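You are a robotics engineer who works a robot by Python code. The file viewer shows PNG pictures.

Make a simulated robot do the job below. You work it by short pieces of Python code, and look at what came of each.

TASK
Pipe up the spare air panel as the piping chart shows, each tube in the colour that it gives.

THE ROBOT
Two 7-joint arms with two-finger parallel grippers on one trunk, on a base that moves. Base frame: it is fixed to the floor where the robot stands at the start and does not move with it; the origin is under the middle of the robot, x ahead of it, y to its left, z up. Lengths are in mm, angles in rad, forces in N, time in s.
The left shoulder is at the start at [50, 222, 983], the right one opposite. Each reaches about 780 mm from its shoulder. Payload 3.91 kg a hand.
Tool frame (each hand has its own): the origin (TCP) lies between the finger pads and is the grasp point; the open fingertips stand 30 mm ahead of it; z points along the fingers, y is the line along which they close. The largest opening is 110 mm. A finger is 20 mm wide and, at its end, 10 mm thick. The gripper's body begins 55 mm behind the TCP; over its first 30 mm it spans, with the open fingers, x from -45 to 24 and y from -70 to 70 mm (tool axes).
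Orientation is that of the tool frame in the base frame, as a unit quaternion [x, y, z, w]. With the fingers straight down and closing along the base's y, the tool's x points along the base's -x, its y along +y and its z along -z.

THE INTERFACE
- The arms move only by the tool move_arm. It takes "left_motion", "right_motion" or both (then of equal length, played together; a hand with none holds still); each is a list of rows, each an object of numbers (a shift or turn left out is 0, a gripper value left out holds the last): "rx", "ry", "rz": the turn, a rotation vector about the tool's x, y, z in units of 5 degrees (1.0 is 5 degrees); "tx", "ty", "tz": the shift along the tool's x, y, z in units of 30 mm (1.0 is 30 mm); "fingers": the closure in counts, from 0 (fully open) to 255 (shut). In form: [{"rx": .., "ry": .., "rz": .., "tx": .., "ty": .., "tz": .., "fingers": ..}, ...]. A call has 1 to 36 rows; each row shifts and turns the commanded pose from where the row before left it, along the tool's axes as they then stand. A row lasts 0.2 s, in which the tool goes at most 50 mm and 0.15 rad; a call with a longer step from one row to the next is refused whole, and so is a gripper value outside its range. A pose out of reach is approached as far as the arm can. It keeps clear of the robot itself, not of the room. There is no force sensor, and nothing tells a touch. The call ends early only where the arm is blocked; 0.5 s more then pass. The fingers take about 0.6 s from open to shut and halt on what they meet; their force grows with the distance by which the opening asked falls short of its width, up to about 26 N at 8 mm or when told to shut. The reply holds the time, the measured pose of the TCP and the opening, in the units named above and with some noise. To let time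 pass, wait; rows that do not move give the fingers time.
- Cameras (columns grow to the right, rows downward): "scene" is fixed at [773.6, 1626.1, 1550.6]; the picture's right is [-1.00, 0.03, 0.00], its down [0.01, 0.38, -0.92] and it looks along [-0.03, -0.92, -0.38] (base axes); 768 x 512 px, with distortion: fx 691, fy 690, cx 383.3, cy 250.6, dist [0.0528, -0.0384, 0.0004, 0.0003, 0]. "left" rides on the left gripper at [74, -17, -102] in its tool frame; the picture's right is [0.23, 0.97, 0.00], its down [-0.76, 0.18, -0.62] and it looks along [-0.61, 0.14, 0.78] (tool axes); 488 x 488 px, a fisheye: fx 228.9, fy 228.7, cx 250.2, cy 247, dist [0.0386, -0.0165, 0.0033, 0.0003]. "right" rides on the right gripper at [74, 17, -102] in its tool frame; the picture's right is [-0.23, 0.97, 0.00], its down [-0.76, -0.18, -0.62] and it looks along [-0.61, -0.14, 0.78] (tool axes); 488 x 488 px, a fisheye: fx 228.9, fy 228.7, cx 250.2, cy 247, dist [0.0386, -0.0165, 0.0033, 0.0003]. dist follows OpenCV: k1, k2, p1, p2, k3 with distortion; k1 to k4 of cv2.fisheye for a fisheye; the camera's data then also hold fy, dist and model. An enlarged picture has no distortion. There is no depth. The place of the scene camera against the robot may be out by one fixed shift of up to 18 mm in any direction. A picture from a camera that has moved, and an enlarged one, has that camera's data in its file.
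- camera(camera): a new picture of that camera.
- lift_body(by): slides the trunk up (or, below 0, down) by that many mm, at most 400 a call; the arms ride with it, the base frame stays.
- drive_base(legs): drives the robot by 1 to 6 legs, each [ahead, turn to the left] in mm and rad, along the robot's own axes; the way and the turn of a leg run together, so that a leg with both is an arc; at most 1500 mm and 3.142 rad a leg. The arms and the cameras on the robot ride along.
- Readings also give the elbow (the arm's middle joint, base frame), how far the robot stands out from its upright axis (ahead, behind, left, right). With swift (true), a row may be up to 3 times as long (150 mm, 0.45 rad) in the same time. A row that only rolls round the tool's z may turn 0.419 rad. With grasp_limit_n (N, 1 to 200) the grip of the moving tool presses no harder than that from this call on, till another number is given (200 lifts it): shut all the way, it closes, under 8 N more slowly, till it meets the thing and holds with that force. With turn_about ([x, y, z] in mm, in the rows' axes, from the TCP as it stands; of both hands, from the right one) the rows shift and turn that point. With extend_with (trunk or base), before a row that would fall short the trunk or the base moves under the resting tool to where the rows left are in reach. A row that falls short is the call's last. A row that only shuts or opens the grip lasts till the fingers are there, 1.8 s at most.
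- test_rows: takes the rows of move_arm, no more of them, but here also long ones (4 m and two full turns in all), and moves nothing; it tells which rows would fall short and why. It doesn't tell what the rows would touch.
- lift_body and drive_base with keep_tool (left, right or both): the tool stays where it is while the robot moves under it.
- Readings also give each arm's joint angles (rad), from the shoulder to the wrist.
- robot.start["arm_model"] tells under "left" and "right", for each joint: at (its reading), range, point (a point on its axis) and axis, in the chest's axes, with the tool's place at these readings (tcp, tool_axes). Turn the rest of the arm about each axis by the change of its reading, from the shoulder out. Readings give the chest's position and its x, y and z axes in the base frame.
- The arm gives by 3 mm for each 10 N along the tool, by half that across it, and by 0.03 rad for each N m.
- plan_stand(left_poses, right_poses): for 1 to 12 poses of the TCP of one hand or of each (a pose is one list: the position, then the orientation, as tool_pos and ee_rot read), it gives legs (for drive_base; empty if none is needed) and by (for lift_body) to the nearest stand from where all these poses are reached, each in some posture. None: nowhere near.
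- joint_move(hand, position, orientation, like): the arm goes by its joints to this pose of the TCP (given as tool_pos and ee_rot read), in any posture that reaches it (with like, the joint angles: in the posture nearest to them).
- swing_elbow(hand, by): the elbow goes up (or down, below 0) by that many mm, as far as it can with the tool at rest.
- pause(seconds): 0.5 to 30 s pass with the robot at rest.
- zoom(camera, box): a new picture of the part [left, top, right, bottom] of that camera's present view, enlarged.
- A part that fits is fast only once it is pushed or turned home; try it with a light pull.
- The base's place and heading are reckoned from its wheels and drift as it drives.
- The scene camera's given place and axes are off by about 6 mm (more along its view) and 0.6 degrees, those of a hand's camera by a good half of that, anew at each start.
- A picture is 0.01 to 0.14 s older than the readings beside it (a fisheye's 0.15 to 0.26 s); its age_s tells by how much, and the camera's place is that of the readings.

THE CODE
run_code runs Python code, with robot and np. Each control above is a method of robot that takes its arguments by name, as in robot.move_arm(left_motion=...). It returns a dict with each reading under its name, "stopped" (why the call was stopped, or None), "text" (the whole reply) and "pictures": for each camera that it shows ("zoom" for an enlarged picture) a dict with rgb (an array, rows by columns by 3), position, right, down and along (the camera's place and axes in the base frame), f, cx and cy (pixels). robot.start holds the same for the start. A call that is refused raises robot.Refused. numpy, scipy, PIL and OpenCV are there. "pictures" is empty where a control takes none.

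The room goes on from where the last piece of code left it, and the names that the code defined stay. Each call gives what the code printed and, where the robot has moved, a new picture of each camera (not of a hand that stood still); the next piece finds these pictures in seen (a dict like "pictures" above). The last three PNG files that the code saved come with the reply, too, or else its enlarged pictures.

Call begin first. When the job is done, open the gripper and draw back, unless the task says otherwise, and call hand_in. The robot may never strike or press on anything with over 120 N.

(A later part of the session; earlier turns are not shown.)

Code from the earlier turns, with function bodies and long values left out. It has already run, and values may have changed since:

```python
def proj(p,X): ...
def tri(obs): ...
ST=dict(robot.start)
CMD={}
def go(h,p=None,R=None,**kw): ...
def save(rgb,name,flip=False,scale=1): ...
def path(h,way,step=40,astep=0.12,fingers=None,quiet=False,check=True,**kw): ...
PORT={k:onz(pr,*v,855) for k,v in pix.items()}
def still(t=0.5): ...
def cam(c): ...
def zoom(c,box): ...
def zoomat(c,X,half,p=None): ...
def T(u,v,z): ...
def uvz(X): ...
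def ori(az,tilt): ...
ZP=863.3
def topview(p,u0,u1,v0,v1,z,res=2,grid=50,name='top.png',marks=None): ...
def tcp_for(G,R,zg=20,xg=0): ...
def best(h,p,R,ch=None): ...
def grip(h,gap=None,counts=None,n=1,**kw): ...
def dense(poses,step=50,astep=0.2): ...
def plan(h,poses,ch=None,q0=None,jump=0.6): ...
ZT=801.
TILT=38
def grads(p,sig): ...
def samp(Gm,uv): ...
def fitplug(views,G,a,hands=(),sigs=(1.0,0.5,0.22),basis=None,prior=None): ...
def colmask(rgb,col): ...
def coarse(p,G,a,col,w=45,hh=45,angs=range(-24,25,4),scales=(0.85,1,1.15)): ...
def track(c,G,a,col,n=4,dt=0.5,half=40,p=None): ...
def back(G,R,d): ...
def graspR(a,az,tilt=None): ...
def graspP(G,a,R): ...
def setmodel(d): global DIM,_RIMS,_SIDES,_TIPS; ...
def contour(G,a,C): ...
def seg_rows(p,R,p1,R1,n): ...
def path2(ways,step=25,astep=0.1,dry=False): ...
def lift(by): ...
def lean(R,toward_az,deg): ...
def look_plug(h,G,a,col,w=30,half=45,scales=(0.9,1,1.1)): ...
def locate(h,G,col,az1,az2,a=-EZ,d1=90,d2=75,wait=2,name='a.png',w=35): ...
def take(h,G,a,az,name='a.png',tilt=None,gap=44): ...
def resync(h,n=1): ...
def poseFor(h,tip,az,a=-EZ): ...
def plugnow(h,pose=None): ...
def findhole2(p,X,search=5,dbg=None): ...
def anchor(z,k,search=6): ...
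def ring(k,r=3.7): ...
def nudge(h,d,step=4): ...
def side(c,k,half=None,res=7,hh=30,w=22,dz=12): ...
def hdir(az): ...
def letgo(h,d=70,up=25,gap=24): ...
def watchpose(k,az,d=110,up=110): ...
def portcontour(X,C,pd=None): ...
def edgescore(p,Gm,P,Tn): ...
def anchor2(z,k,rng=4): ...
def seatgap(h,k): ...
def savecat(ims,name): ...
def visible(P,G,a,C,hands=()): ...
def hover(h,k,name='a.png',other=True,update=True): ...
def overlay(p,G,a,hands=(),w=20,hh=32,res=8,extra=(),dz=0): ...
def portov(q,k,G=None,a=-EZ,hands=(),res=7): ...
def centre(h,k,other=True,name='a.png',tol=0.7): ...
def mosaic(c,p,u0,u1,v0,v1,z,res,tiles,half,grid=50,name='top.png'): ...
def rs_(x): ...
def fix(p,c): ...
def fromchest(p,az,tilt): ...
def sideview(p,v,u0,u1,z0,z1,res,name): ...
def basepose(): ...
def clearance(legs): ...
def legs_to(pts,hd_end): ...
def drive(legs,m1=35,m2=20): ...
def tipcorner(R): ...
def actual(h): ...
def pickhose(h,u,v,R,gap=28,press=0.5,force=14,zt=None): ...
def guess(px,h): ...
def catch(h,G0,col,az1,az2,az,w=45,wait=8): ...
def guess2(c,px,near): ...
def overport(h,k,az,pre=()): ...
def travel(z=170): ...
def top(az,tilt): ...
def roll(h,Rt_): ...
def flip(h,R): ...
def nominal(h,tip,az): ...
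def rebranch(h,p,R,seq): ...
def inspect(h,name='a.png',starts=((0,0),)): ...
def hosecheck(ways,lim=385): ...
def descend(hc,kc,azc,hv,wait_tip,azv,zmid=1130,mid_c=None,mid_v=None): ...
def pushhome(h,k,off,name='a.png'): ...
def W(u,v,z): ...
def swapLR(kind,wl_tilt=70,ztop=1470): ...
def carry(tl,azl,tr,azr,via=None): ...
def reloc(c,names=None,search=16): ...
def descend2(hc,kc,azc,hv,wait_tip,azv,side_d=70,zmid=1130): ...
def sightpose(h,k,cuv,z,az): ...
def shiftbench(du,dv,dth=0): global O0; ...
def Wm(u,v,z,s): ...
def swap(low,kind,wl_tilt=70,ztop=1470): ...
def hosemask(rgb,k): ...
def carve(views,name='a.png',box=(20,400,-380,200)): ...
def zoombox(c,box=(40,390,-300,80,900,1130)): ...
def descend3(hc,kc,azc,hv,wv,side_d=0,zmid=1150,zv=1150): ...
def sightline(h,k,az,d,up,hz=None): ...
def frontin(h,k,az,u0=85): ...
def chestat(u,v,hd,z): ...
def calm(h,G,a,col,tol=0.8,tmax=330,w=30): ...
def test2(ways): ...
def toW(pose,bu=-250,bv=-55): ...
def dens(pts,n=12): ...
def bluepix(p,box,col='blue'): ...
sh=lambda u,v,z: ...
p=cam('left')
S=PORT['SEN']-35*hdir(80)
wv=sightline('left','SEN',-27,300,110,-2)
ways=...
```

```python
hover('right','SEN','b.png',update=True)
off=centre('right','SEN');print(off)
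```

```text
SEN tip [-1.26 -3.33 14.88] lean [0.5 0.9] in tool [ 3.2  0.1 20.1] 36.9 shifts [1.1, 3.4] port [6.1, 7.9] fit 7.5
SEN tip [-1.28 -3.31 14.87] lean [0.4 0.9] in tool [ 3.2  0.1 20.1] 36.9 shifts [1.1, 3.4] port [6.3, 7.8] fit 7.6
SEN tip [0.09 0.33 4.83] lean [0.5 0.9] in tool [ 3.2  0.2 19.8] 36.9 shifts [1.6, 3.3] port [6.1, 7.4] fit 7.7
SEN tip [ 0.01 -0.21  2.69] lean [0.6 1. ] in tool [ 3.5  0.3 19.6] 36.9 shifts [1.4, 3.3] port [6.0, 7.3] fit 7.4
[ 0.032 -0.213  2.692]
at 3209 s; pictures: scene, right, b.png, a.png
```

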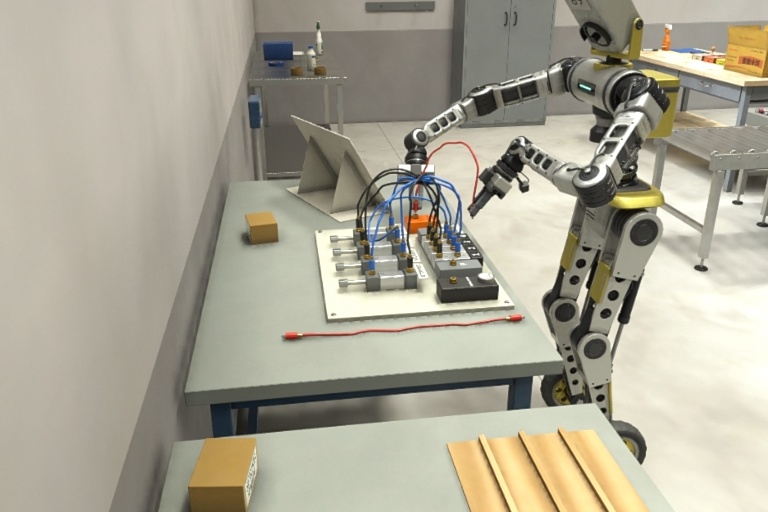

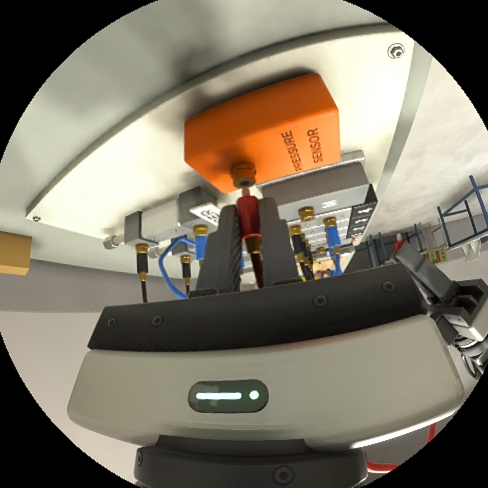

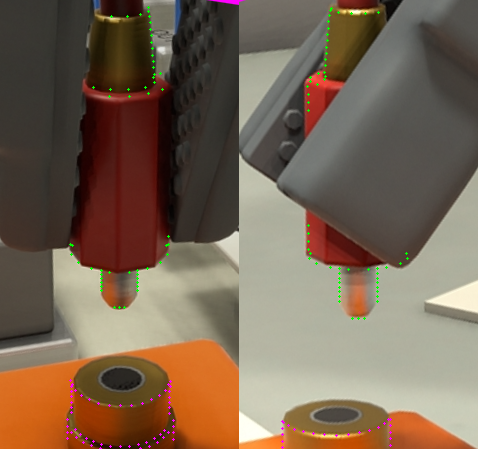

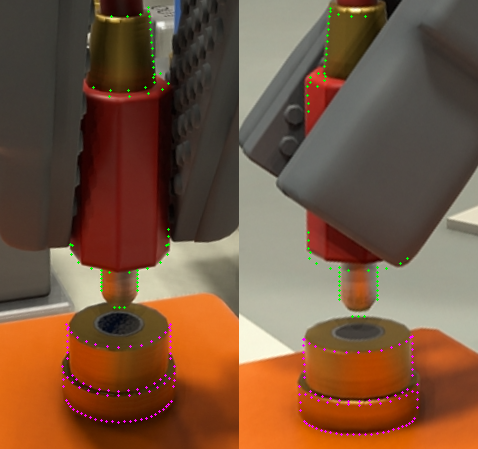

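```python
off[2]=3.2
pushhome('right','SEN',off,'a.png')
save(zoomat('left',PORT['SEN']+[0,0,15],24)['rgb'],'b.png')
```

```text
SEN entered: gap 5.7 lat 0.2 slip -0.0 | over 6.5: gap -1.1 slip 0.1 | pulled: gap -1.0 slip 0.0
at 3215 s; pictures: scene, right, a.png, b.png
```

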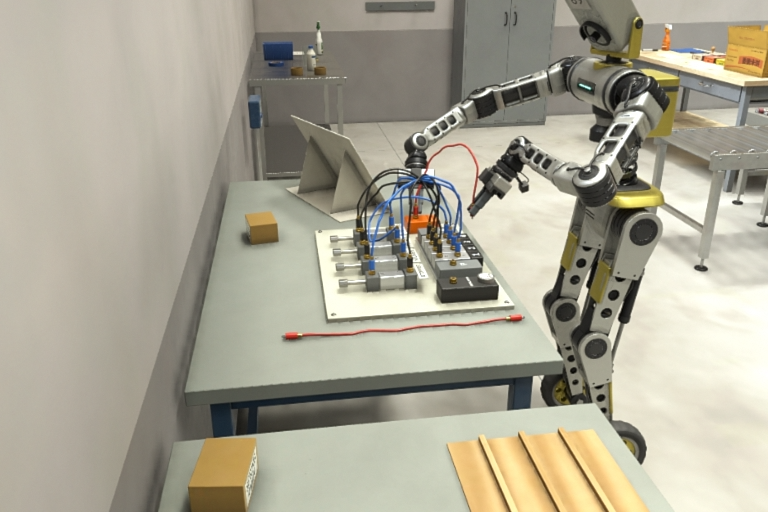

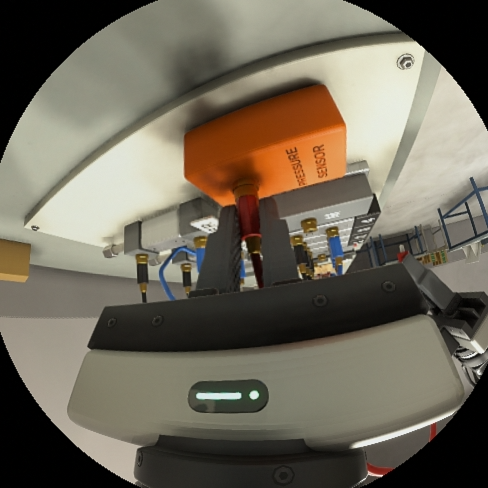

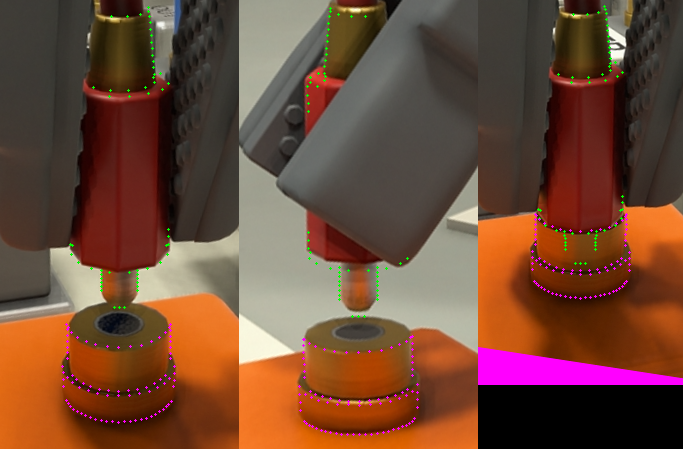

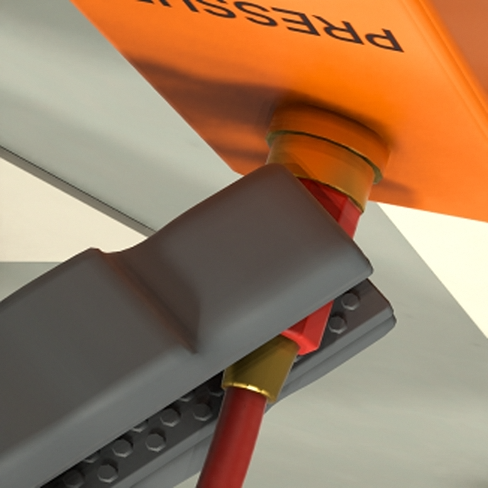

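```python
letgo('right',d=70,up=30)
wp=sightline('right','M',80,310,110);print(uvz(wp[0]))
path('right',[wp+(15,)]);grip('right',70)
resync('left')
path('left',[poseFor('left',T(90,-218,915),8)+(10,),poseFor('left',PORT['M']+[0,0,30],10)+(8,),poseFor('left',PORT['M']+[0,0,11],10)+(8,)],quiet=True);still(1)
save(zoom('scene',[330,100,570,280])['rgb'],'a.png')
hover('left','M','b.png',update=False)
```

```text
right gap 24.6 None
[ 118.941 -403.972  938.482]
right at [ 613.1 -359.1  939.4] err [-2.334 -0.834  0.918] [-0.19 -0.14 -0.01] gap 24.6 q [1.311, 0.672, -1.634, 1.323, 1.981, -0.855, -0.991] cz 1232.3
right gap 69.9 None
M tip [ 2.25 -1.49 11.49] lean [-0.4 -0.1] in tool [ 1.8  0.3 24.9] 38.4 shifts [0.6, 0.2] port [7.4, 7.3] fit 8.5
at 3224 s; pictures: scene, right, left, a.png, b.png
```

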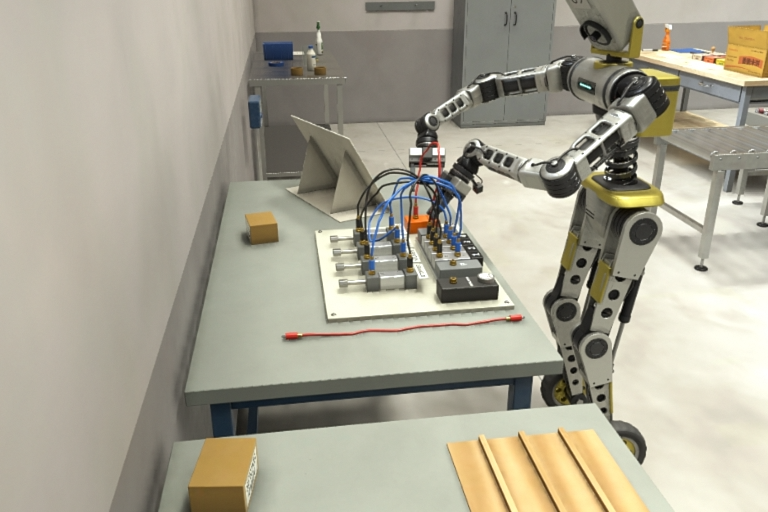

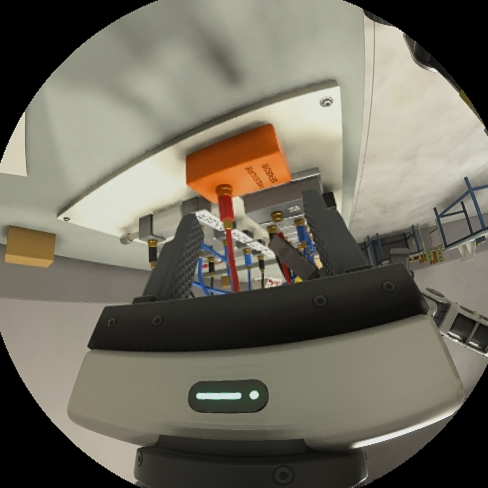

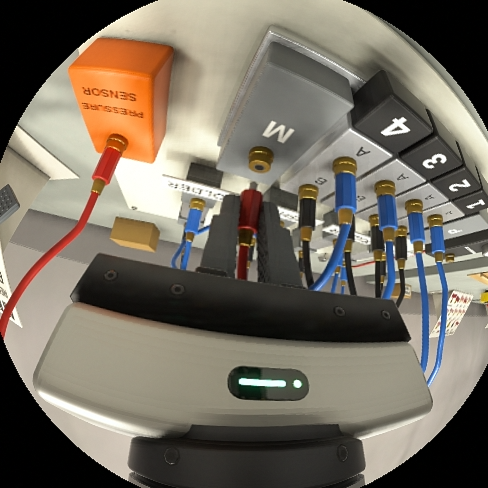

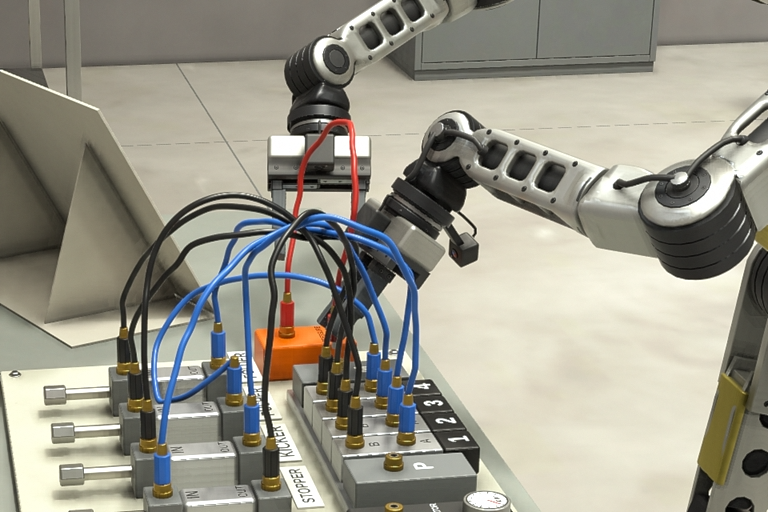

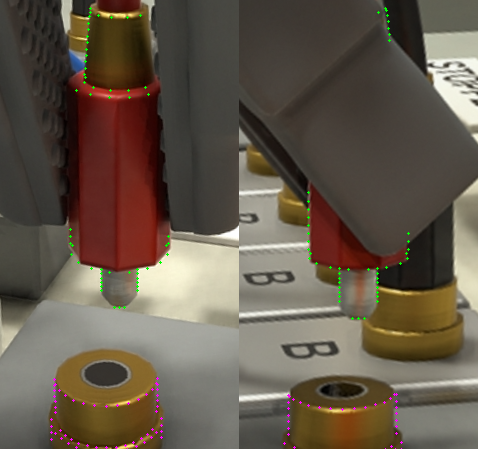

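```python
off=centre('left','M');print(off)
```

```text
M tip [ 2.29 -1.5  11.5 ] lean [-0.3 -0.1] in tool [ 1.8  0.3 24.9] 38.3 shifts [0.6, 0.2] port [7.4, 7.3] fit 8.5
M tip [-0.6  -0.43  5.17] lean [-2.6 -0.6] in tool [ 1.5  0.4 25.4] 40.6 shifts [0.9, 0.2] port [7.1, 7.3] fit 7.5
M tip [ 0.32 -0.79  2.74] lean [-3. -1.] in tool [ 1.9  0.4 25.4] 41.1 shifts [2.1, 0.2] port [7.0, 7.3] fit 7.3
M tip [-0.6  -0.49  2.37] lean [-2.4 -0.6] in tool [ 1.6  0.3 24.6] 40.5 shifts [2.7, 0.2] port [7.0, 7.3] fit 7.4
M tip [0.6  0.42 2.13] lean [-2.6 -0.6] in tool [ 1.7  0.2 24.7] 40.7 shifts [3.5, 0.2] port [6.9, 7.2] fit 7.4
M tip [0.6  0.44 2.15] lean [-2.6 -0.6] in tool [ 1.7  0.2 24.7] 40.6 shifts [3.6, 0.2] port [6.8, 7.2] fit 7.4
M tip [0.6  0.41 2.08] lean [-2.6 -0.5] in tool [ 1.7  0.2 24.7] 40.6 shifts [3.5, 0.2] port [6.8, 7.3] fit 7.4
M tip [-0.54 -0.4   2.38] lean [-1.2 -0.3] in tool [ 1.5  0.4 25.3] 39.3 shifts [2.8, 0.3] port [7.1, 7.2] fit 7.1
[-0.494 -0.461  2.384]
at 3232 s; pictures: scene, left, a.png
```

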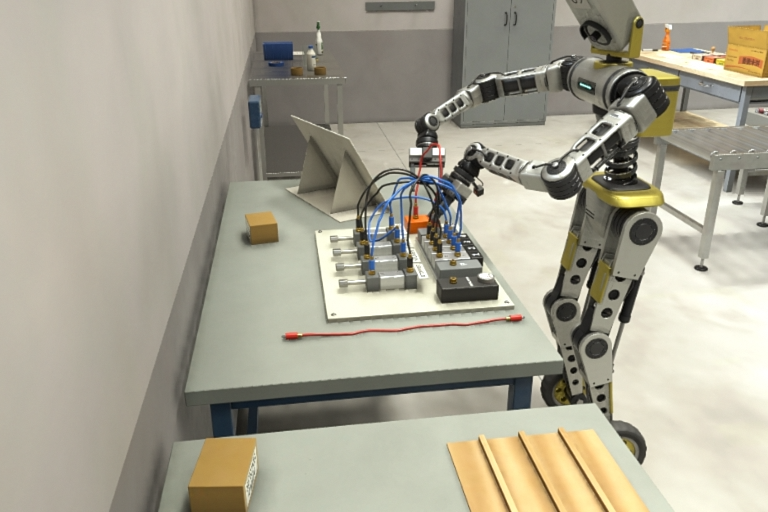

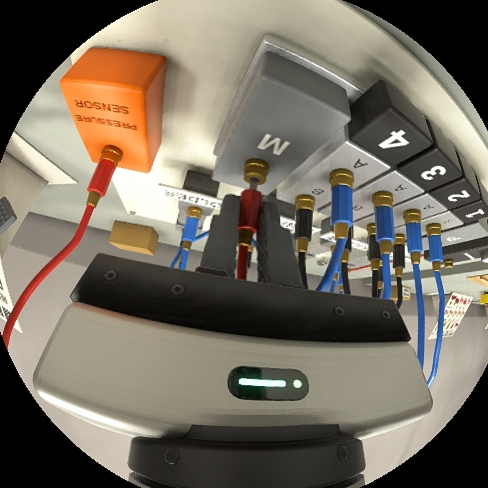

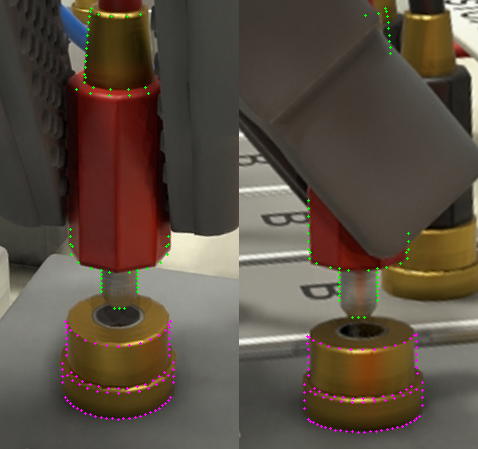

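```python
pushhome('left','M',off,'b.png')
letgo('left',d=70,up=30)
go('right',T(90,-440,990),step=15)
drive([[-130,0]]);still(3)
save(zoom('scene',[340,120,550,270])['rgb'],'a.png')
```

```text
M entered: gap 7.2 lat 0.0 slip -0.4 | over 6.5: gap 0.5 slip -0.5 | pulled: gap -0.6 slip 0.2
left gap 24.7 None
right at [ 588.3 -395.3  992. ] err [-2.418  2.014  2.   ] [-0.19 -0.14 -0.01] gap 69.9 q [1.429, 0.866, -1.651, 1.557, 1.993, -0.909, -0.911] cz 1228.0
clearance (389, 349, (-549, -286, np.float64(0.2)))
base [-550.3 -284.6    0.1]
at 3247 s; pictures: scene, right, left, b.png, a.png
```

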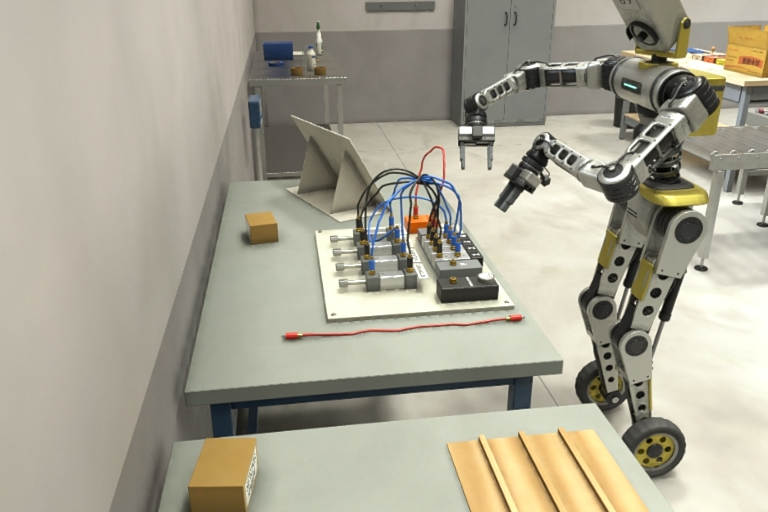

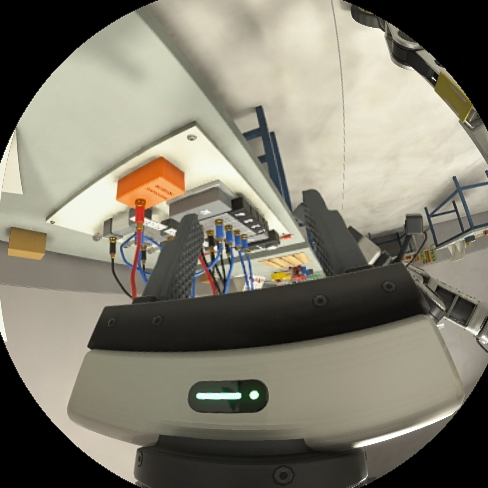

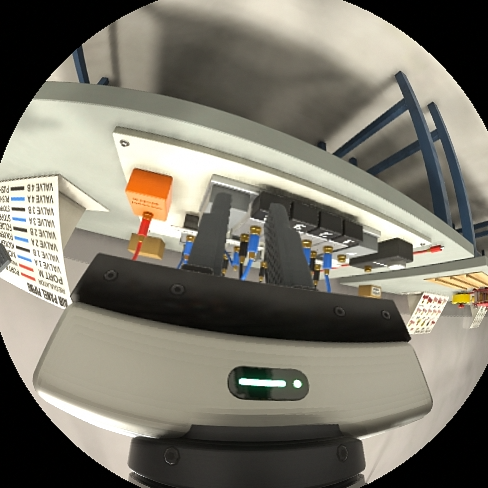

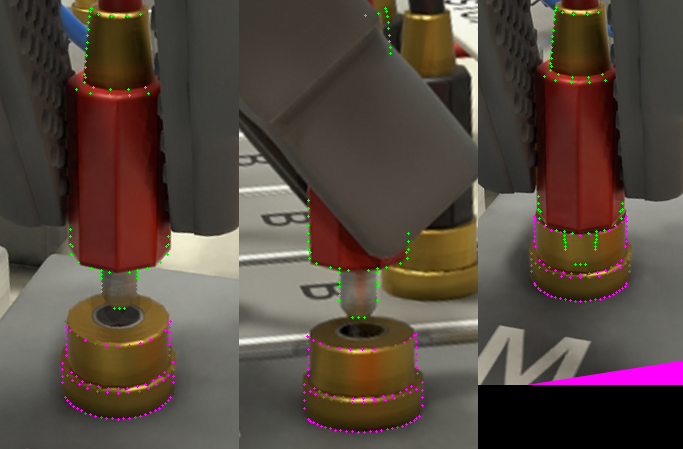

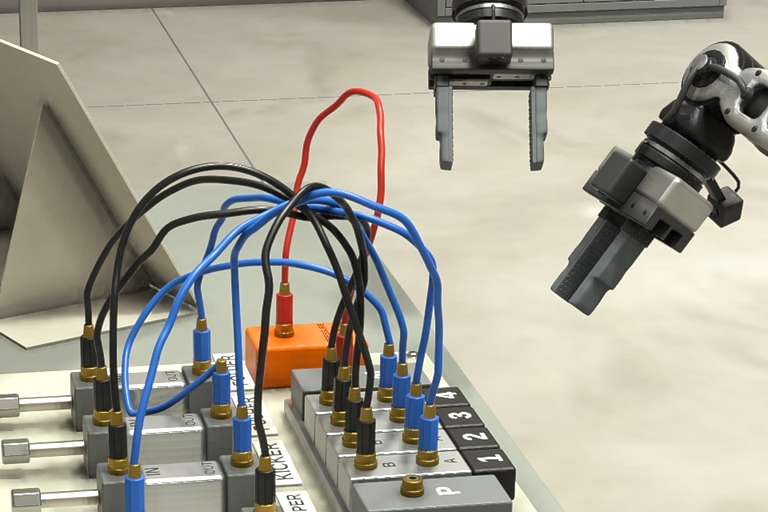

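```python
path2([{'left':(W(240,150,1200),ori(-10,50)),'right':(W(240,-310,1200),ori(40,50))}])
travel()
drive(legs_to([(-490,100,1)],0))
drive([[float(-360-basepose()[0]),0]])
Rp=ori(0,0)
seq=[(T(130,260,1200),ori(-10,30)),(T(140,260,1000),ori(0,10)),(T(155,254,830),Rp),(T(200,254,1050),ori(0,10)),(T(200,270,1230),ori(0,35)),(T(150,300,1400),ori(-20,50))]
print(uvz(CMD['left'][0]),plan('left',[CMD['left']]+seq,q0=ST['left_joint angles'])[0],plan('left',seq)[0])
```

```text
left at [ 390.   -57.6 1198.5] err [ 1.024 -0.146 -1.5  ] [0.32 0.19 0.17] gap 24.7 q [1.21, 0.948, -0.784, 2.201, 0.979, -1.546, 0.836] cz 1228.3
right at [ 438.1 -516.3 1198. ] err [-2.497 -1.751 -2.   ] [-0.29  0.04  0.11] gap 69.9 q [1.792, 1.347, -1.497, 2.002, 1.756, -0.944, -0.023] cz 1228.3
clearance (287, 170, (-490, 100, np.float64(0.0)))
base [-498.3  101.    -0.7]
clearance (322, 87, (-360, 99, np.float64(-0.7)))
base [-364.5   95.2   -0.8]
[ 112.539  348.767 1396.7  ] 0.4 0.61
at 3267 s; pictures: scene, right, left
```

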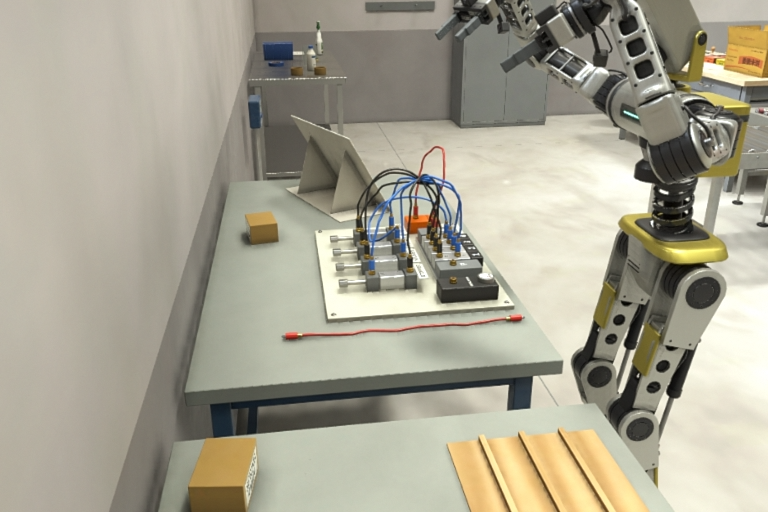

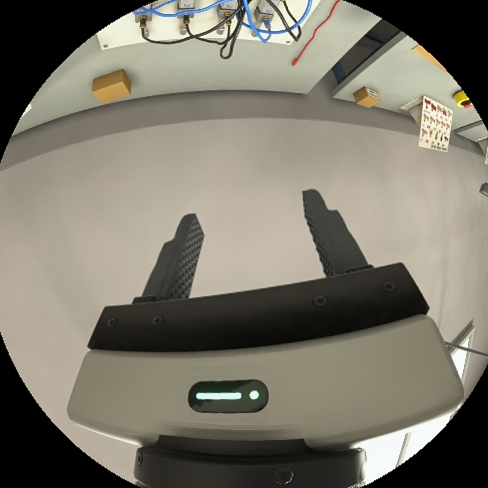

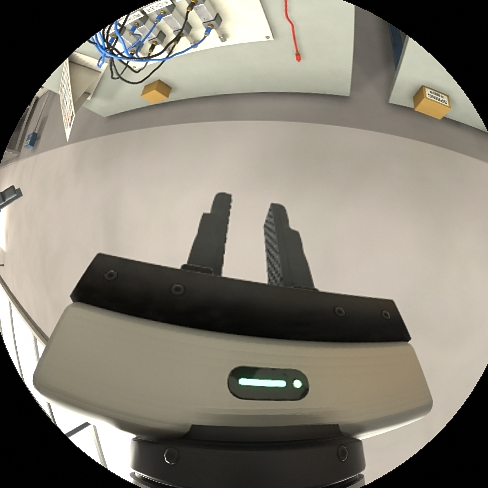

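```python
path('left',[(T(130,265,1200),ori(-10,30)),(T(130,262,990),ori(0,8))],step=25);still(0.5)
p=cam('left');topview(p,0,300,160,340,ZT+3,res=2.5,grid=20,name='a.png')
topview(p,60,300,-100,200,ZP,res=2.5,name='b.png',marks=PORT.values());
```

```text
left at [551.  304.1 990.3] err [-0.688 -0.641  0.3  ] [-0.09 -0.05 -0.13] gap 24.7 q [1.136, 0.648, -1.147, 1.689, 1.127, -1.672, 0.932] cz 1230.2
at 3272 s; pictures: scene, left, a.png, b.png
```

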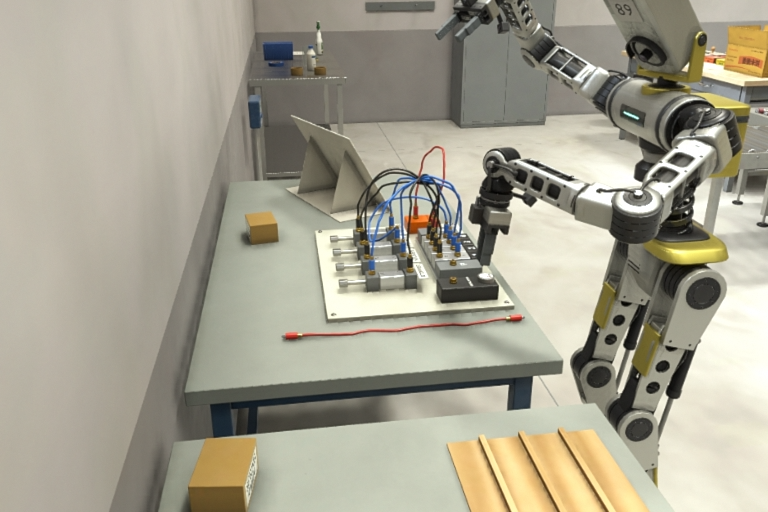

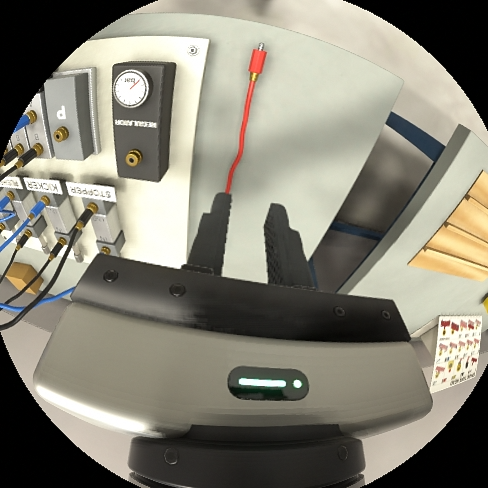

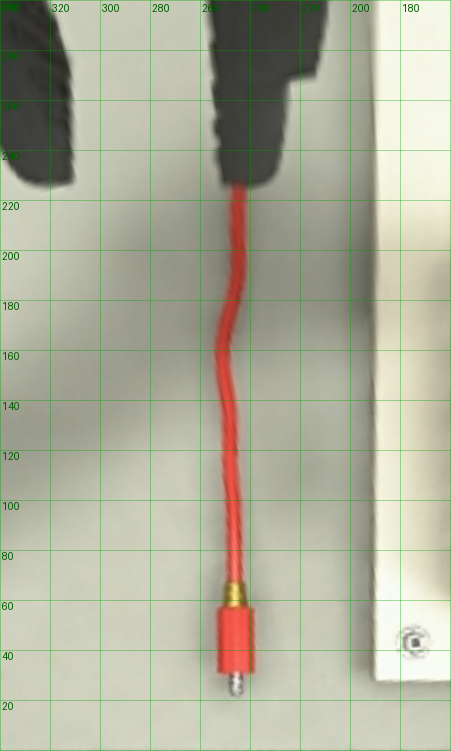

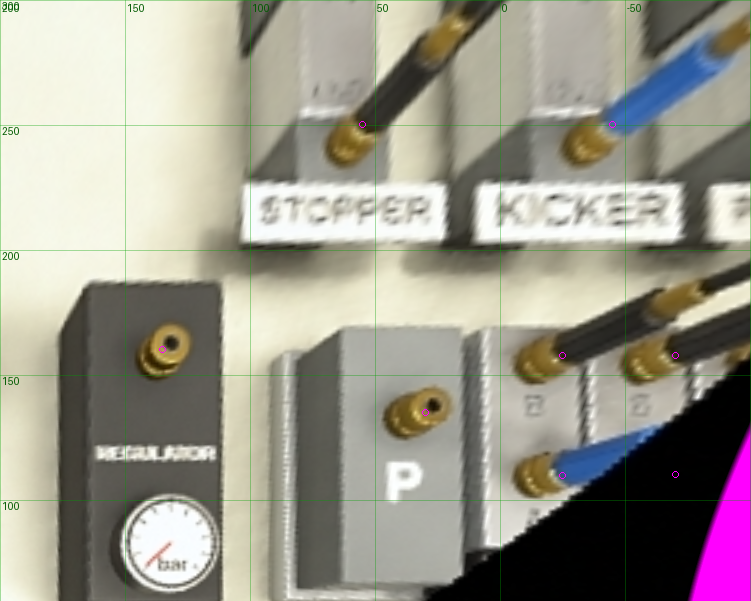

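```python
go('left',T(155,252,900),Rp,step=20)
im0=pickhose('left',158,251,Rp,gap=30,press=-0.8);save(im0,'b.png')
shiftbench(2.8,-3.3)
assert 3<ST['left_finger_gap']<8
path('left',[(T(210,256,1050),ori(0,10),20),(T(210,270,1230),ori(0,35),20),(T(150,300,1400),ori(-20,50),20)]);still(1)
save(zoom('scene',[300,0,660,300])['rgb'],'a.png')
```

```text
left at [574.2 296.9 903.1] err [-3.452 -0.709  3.1  ] [-0.23 -0.01  0.09] gap 24.7 q [1.07, 0.494, -1.218, 1.333, 1.127, -1.555, 0.777] cz 1229.1
left gap 30.7 None
place error [-1.2 -1.   1.8]
down, error [ 0.2  0.2 -0.6]
left gap 5.1 None
gap 5.5
left at [ 570.5  341.1 1398.5] err [ 0.05 -0.68 -1.5 ] [-0.03 -0.14 -0.  ] gap 5.5 q [1.777, 0.698, -0.782, 1.606, 1.288, -1.733, 0.463] cz 1229.2
at 3290 s; pictures: scene, left, b.png, a.png
```

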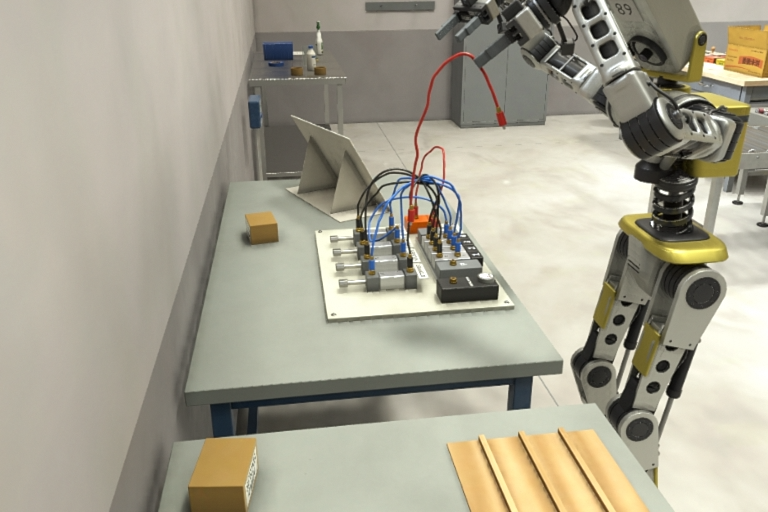

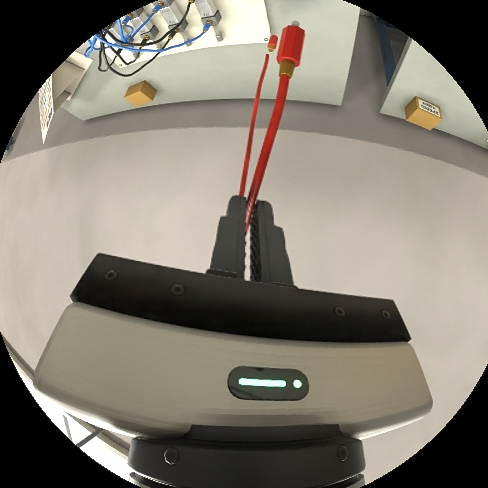

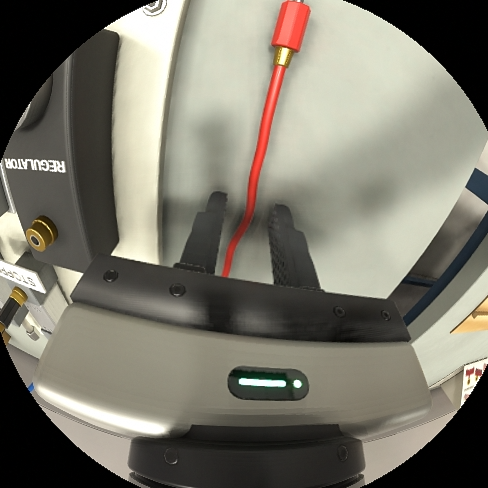

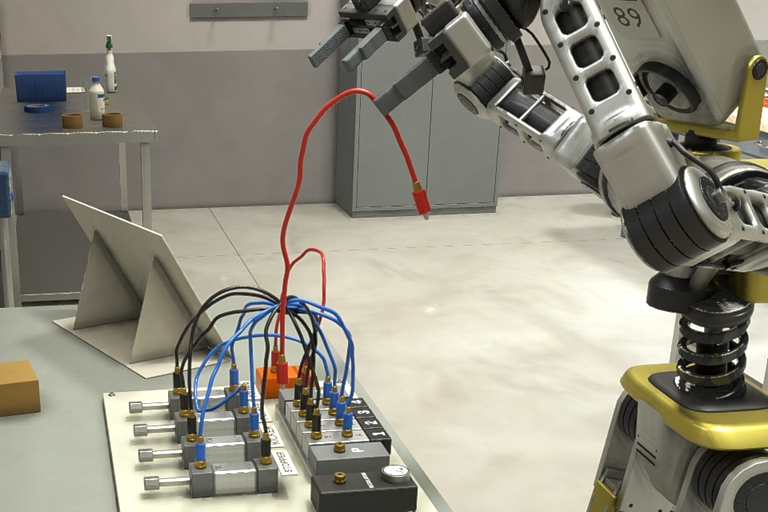

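```python
drive([[-135,0]])
go('right',W(170,-340,1200),ori(50,TILT))
go('left',*fromchest([400,115,275],-55,42),step=18);still(30);still(15)
save(zoom('scene',[400,0,760,240])['rgb'],'a.png')
```

```text
clearance (335, 100, (-502, 100, np.float64(-0.8)))
base [-500.9  102.1   -0.4]
right at [ 382.1 -166.5 1201.4] err [-1.205 -1.186  1.4  ] [-0.19  0.08 -0.35] gap 69.9 q [1.81, 1.449, -1.393, 2.037, 1.95, -1.283, -0.239] cz 1230.2
left at [ 333.9  227.8 1504.9] err [ 0.247 -0.874 -0.237] [-0.13  0.09  0.04] gap 5.5 q [2.204, 0.503, -0.93, 1.246, 1.897, -1.843, 0.15] cz 1230.5
at 3347 s; pictures: scene, right, left, a.png
```

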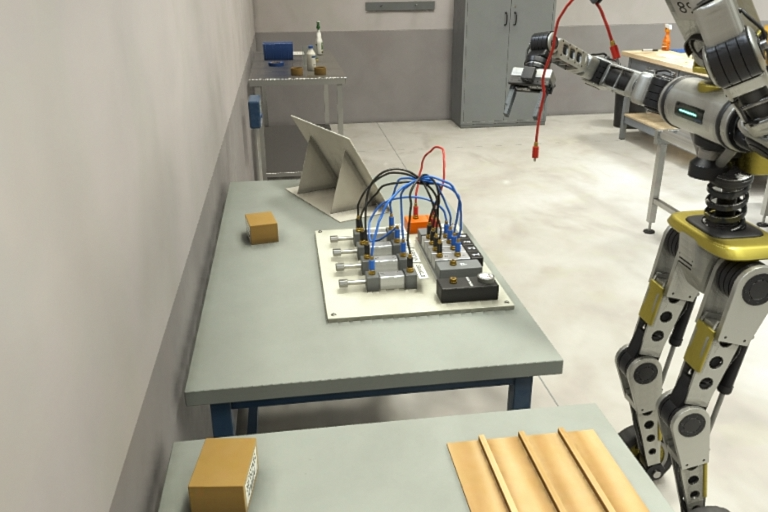

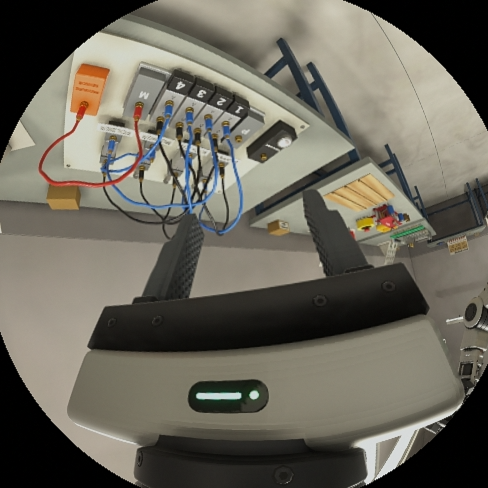

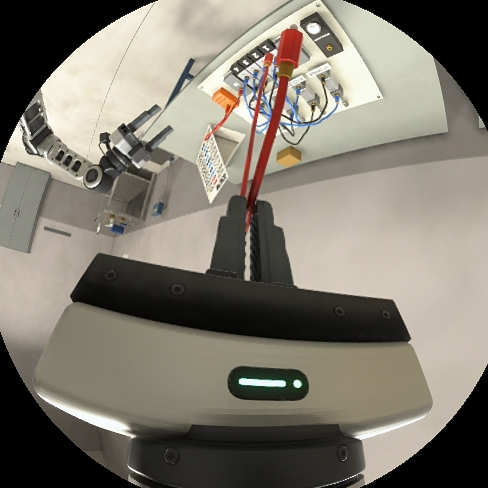

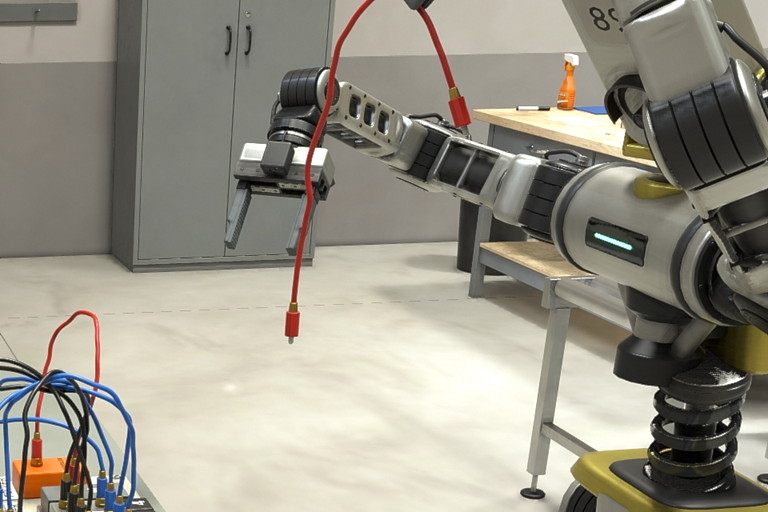

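```python
ps=cam('scene');pl=cam('left')
q=bluepix(ps,(525,135,548,165),'red');print(q)
G0=guess(q,'left');Gt,e=tri([(ps,*q),(pl,269,58)]);print(uvz(G0),uvz(Gt),e);assert e[0]<15
catch('right',Gt,'red',50,90,68,w=35)
```

```text
(np.float64(535.0), np.float64(151.5))
[ -26.502  110.175 1156.478] [ -27.138  111.344 1156.034] [1.19, 1.19]
right gap 44.5 None
calm after 1 s [[0.1, 0.0]]
first sight [ -26.  109. 1153.]
located [ -25.5  110.  1154.4] axis [-0.    0.01 -1.  ] scores 2.00 1.80 6.9 miss [0.76, 0.76] moved from single view 1.9
correction [ 0.6  1.5 -1.8] plug moved 1.4, depth 0.8
right gap 20.0 None
right gap 13.8 None
in tool [ 3.3 -0.1 24.8] [0.63 0.   0.78]
at 3372 s; pictures: scene, right, a.png
```

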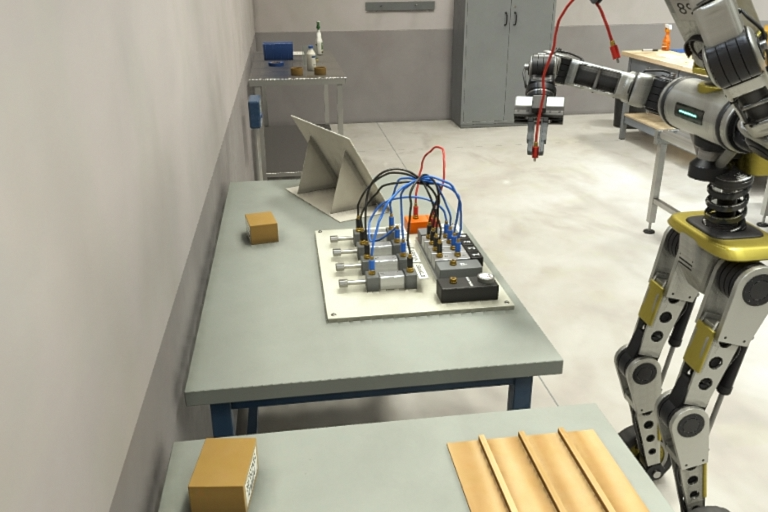

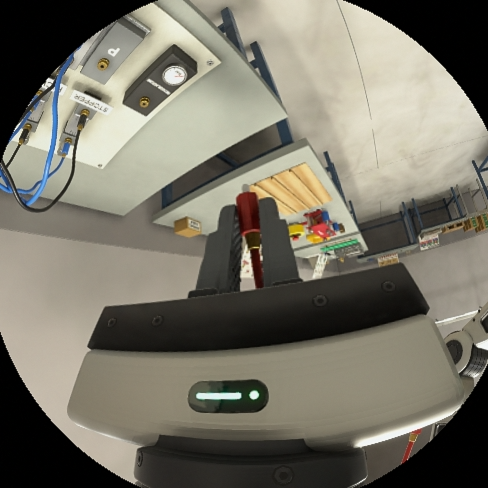

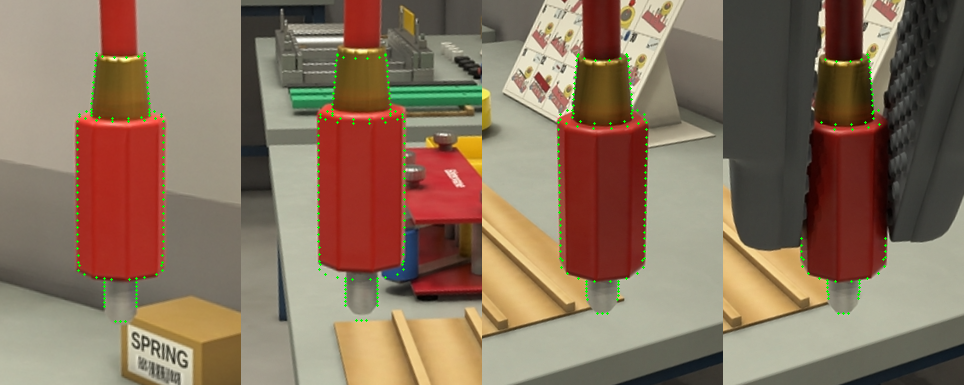

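```python
Gx=swap('left','far',wl_tilt=75);still(10)
save(zoom('scene',[400,0,760,240])['rgb'],'a.png');print(uvz(Gx),proj(cam('scene'),Gx))
```

```text
left at [ 352.4  156.  1201.7] err [-1.614 -0.431 -2.3  ] [0.04 0.37 0.19] gap 5.5 q [1.031, 0.876, -0.838, 2.091, 1.885, -0.756, -0.442] cz 1230.0
right at [ 457.9   69.4 1469.7] err [ 0.476 -0.086 -0.3  ] [-0.09  0.1  -0.26] gap 13.8 q [2.279, 0.319, -1.354, 0.972, 1.902, -1.56, -0.504] cz 1230.0
left gap 44.4 None
expected at pixel [221.189 240.475]
[ -85.868   95.11  1064.   ] [554.068 187.312]
at 3418 s; pictures: scene, right, left, a.png
```

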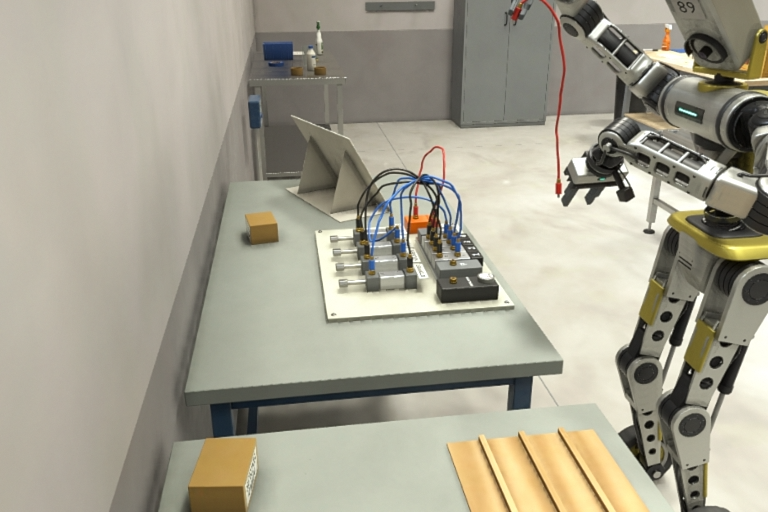

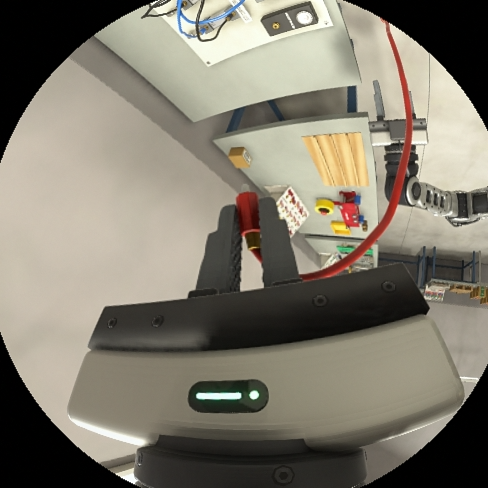

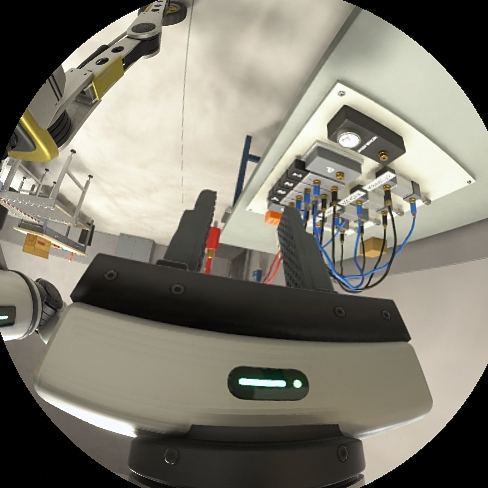

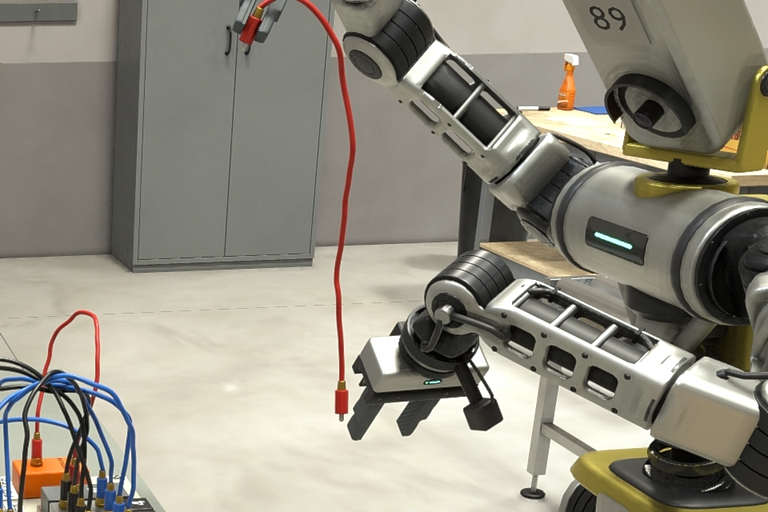

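```python
q=bluepix(cam('scene'),(548,175,568,200),'red');Gt,e=tri([(cam('scene'),*q),(cam('left'),213,238)]);print(uvz(Gt),e)
catch('left',guess2('left',(213,238),Gx),'red',-95,-55,-55,w=35)
```

```text
[ -96.107   94.131 1062.132] [0.62, 0.62]
calm after 6 s [[0.2, 3.4]]
first sight [ -96.   95. 1062.]
located [ -94.4   96.  1061.5] axis [-0.04  0.17 -0.98] scores 2.00 1.81 8.1 miss [0.03, 0.03] moved from single view 1.0
correction [0.7 2.4 0.3] plug moved 1.3, depth 3.1
left gap 19.3 None
left gap 13.6 None
in tool [ 2.1  0.4 23.8] [ 0.64 -0.01  0.77]
at 3466 s; pictures: scene, left, a.png
```

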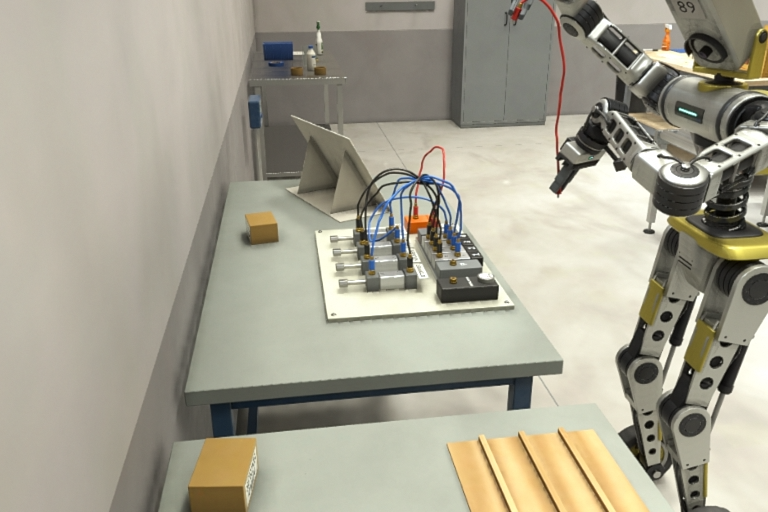

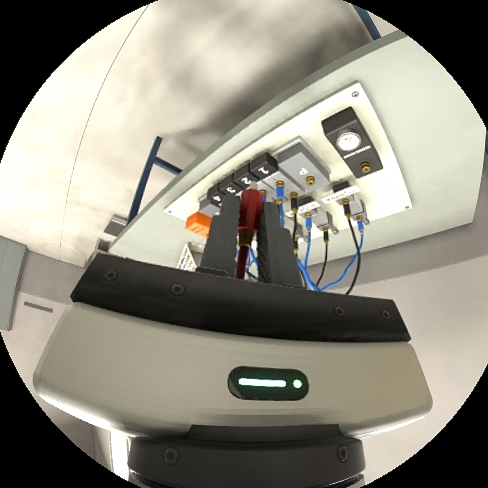

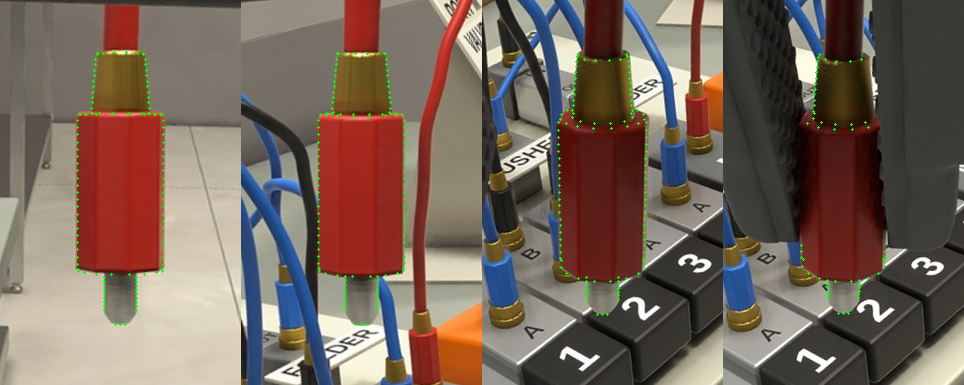

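```python
resync('left');resync('right');b=basepose()
sh=lambda u,v,z:T(u+b[0]+420,v,z)
S=PORT['REG']-25*hdir(-80);wv=sightline('right','REG',27,300,110,4);print(uvz(plugnow('right',wv)[0]))
via=[{'left':poseFor('left',sh(90,185,1080),-70),'right':poseFor('right',sh(70,10,1340),50)},
     {'left':poseFor('left',sh(155,165,1080),-80),'right':poseFor('right',sh(35,-10,1100),20)}]
rest=[{'left':poseFor('left',S+[0,0,50],-80),'right':wv},{'left':poseFor('left',PORT['REG']+[0,0,11],-80)}]
Wy=via+[{h:toW(p,-420,b[1]) for h,p in w.items()} for w in rest]
hosecheck(Wy,410);t=test2(Wy);print(t);assert 'every row' in t
path2(via,step=18)
drive([[float(-420-basepose()[0]),0]]);resync('left');resync('right')
save(zoom('scene',[360,60,720,300])['rgb'],'b.png')
p=cam('left');topview(p,60,300,-100,200,ZP,res=2.5,name='a.png',marks=PORT.values());
```

```text
[ 27.597  -8.806 917.934]
every row is in reach
left at [ 507.   212.1 1124.3] err [0.449 0.581 1.752] [ 0.05 -0.04  0.17] gap 13.6 q [1.342, 0.473, -1.009, 1.237, 1.644, -1.412, -0.7] cz 1233.8
right at [ 399.     5.7 1145.9] err [-0.031 -0.301  3.352] [ 0.31 -0.55  0.02] gap 13.8 q [1.957, 0.843, -1.763, 2.227, 1.23, -1.161, 1.145] cz 1233.8
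clearance (383, 148, (-420, 101, np.float64(-0.4)))
base [-411.3  105.    -0.5]
at 3480 s; pictures: scene, right, left, b.png, a.png
```

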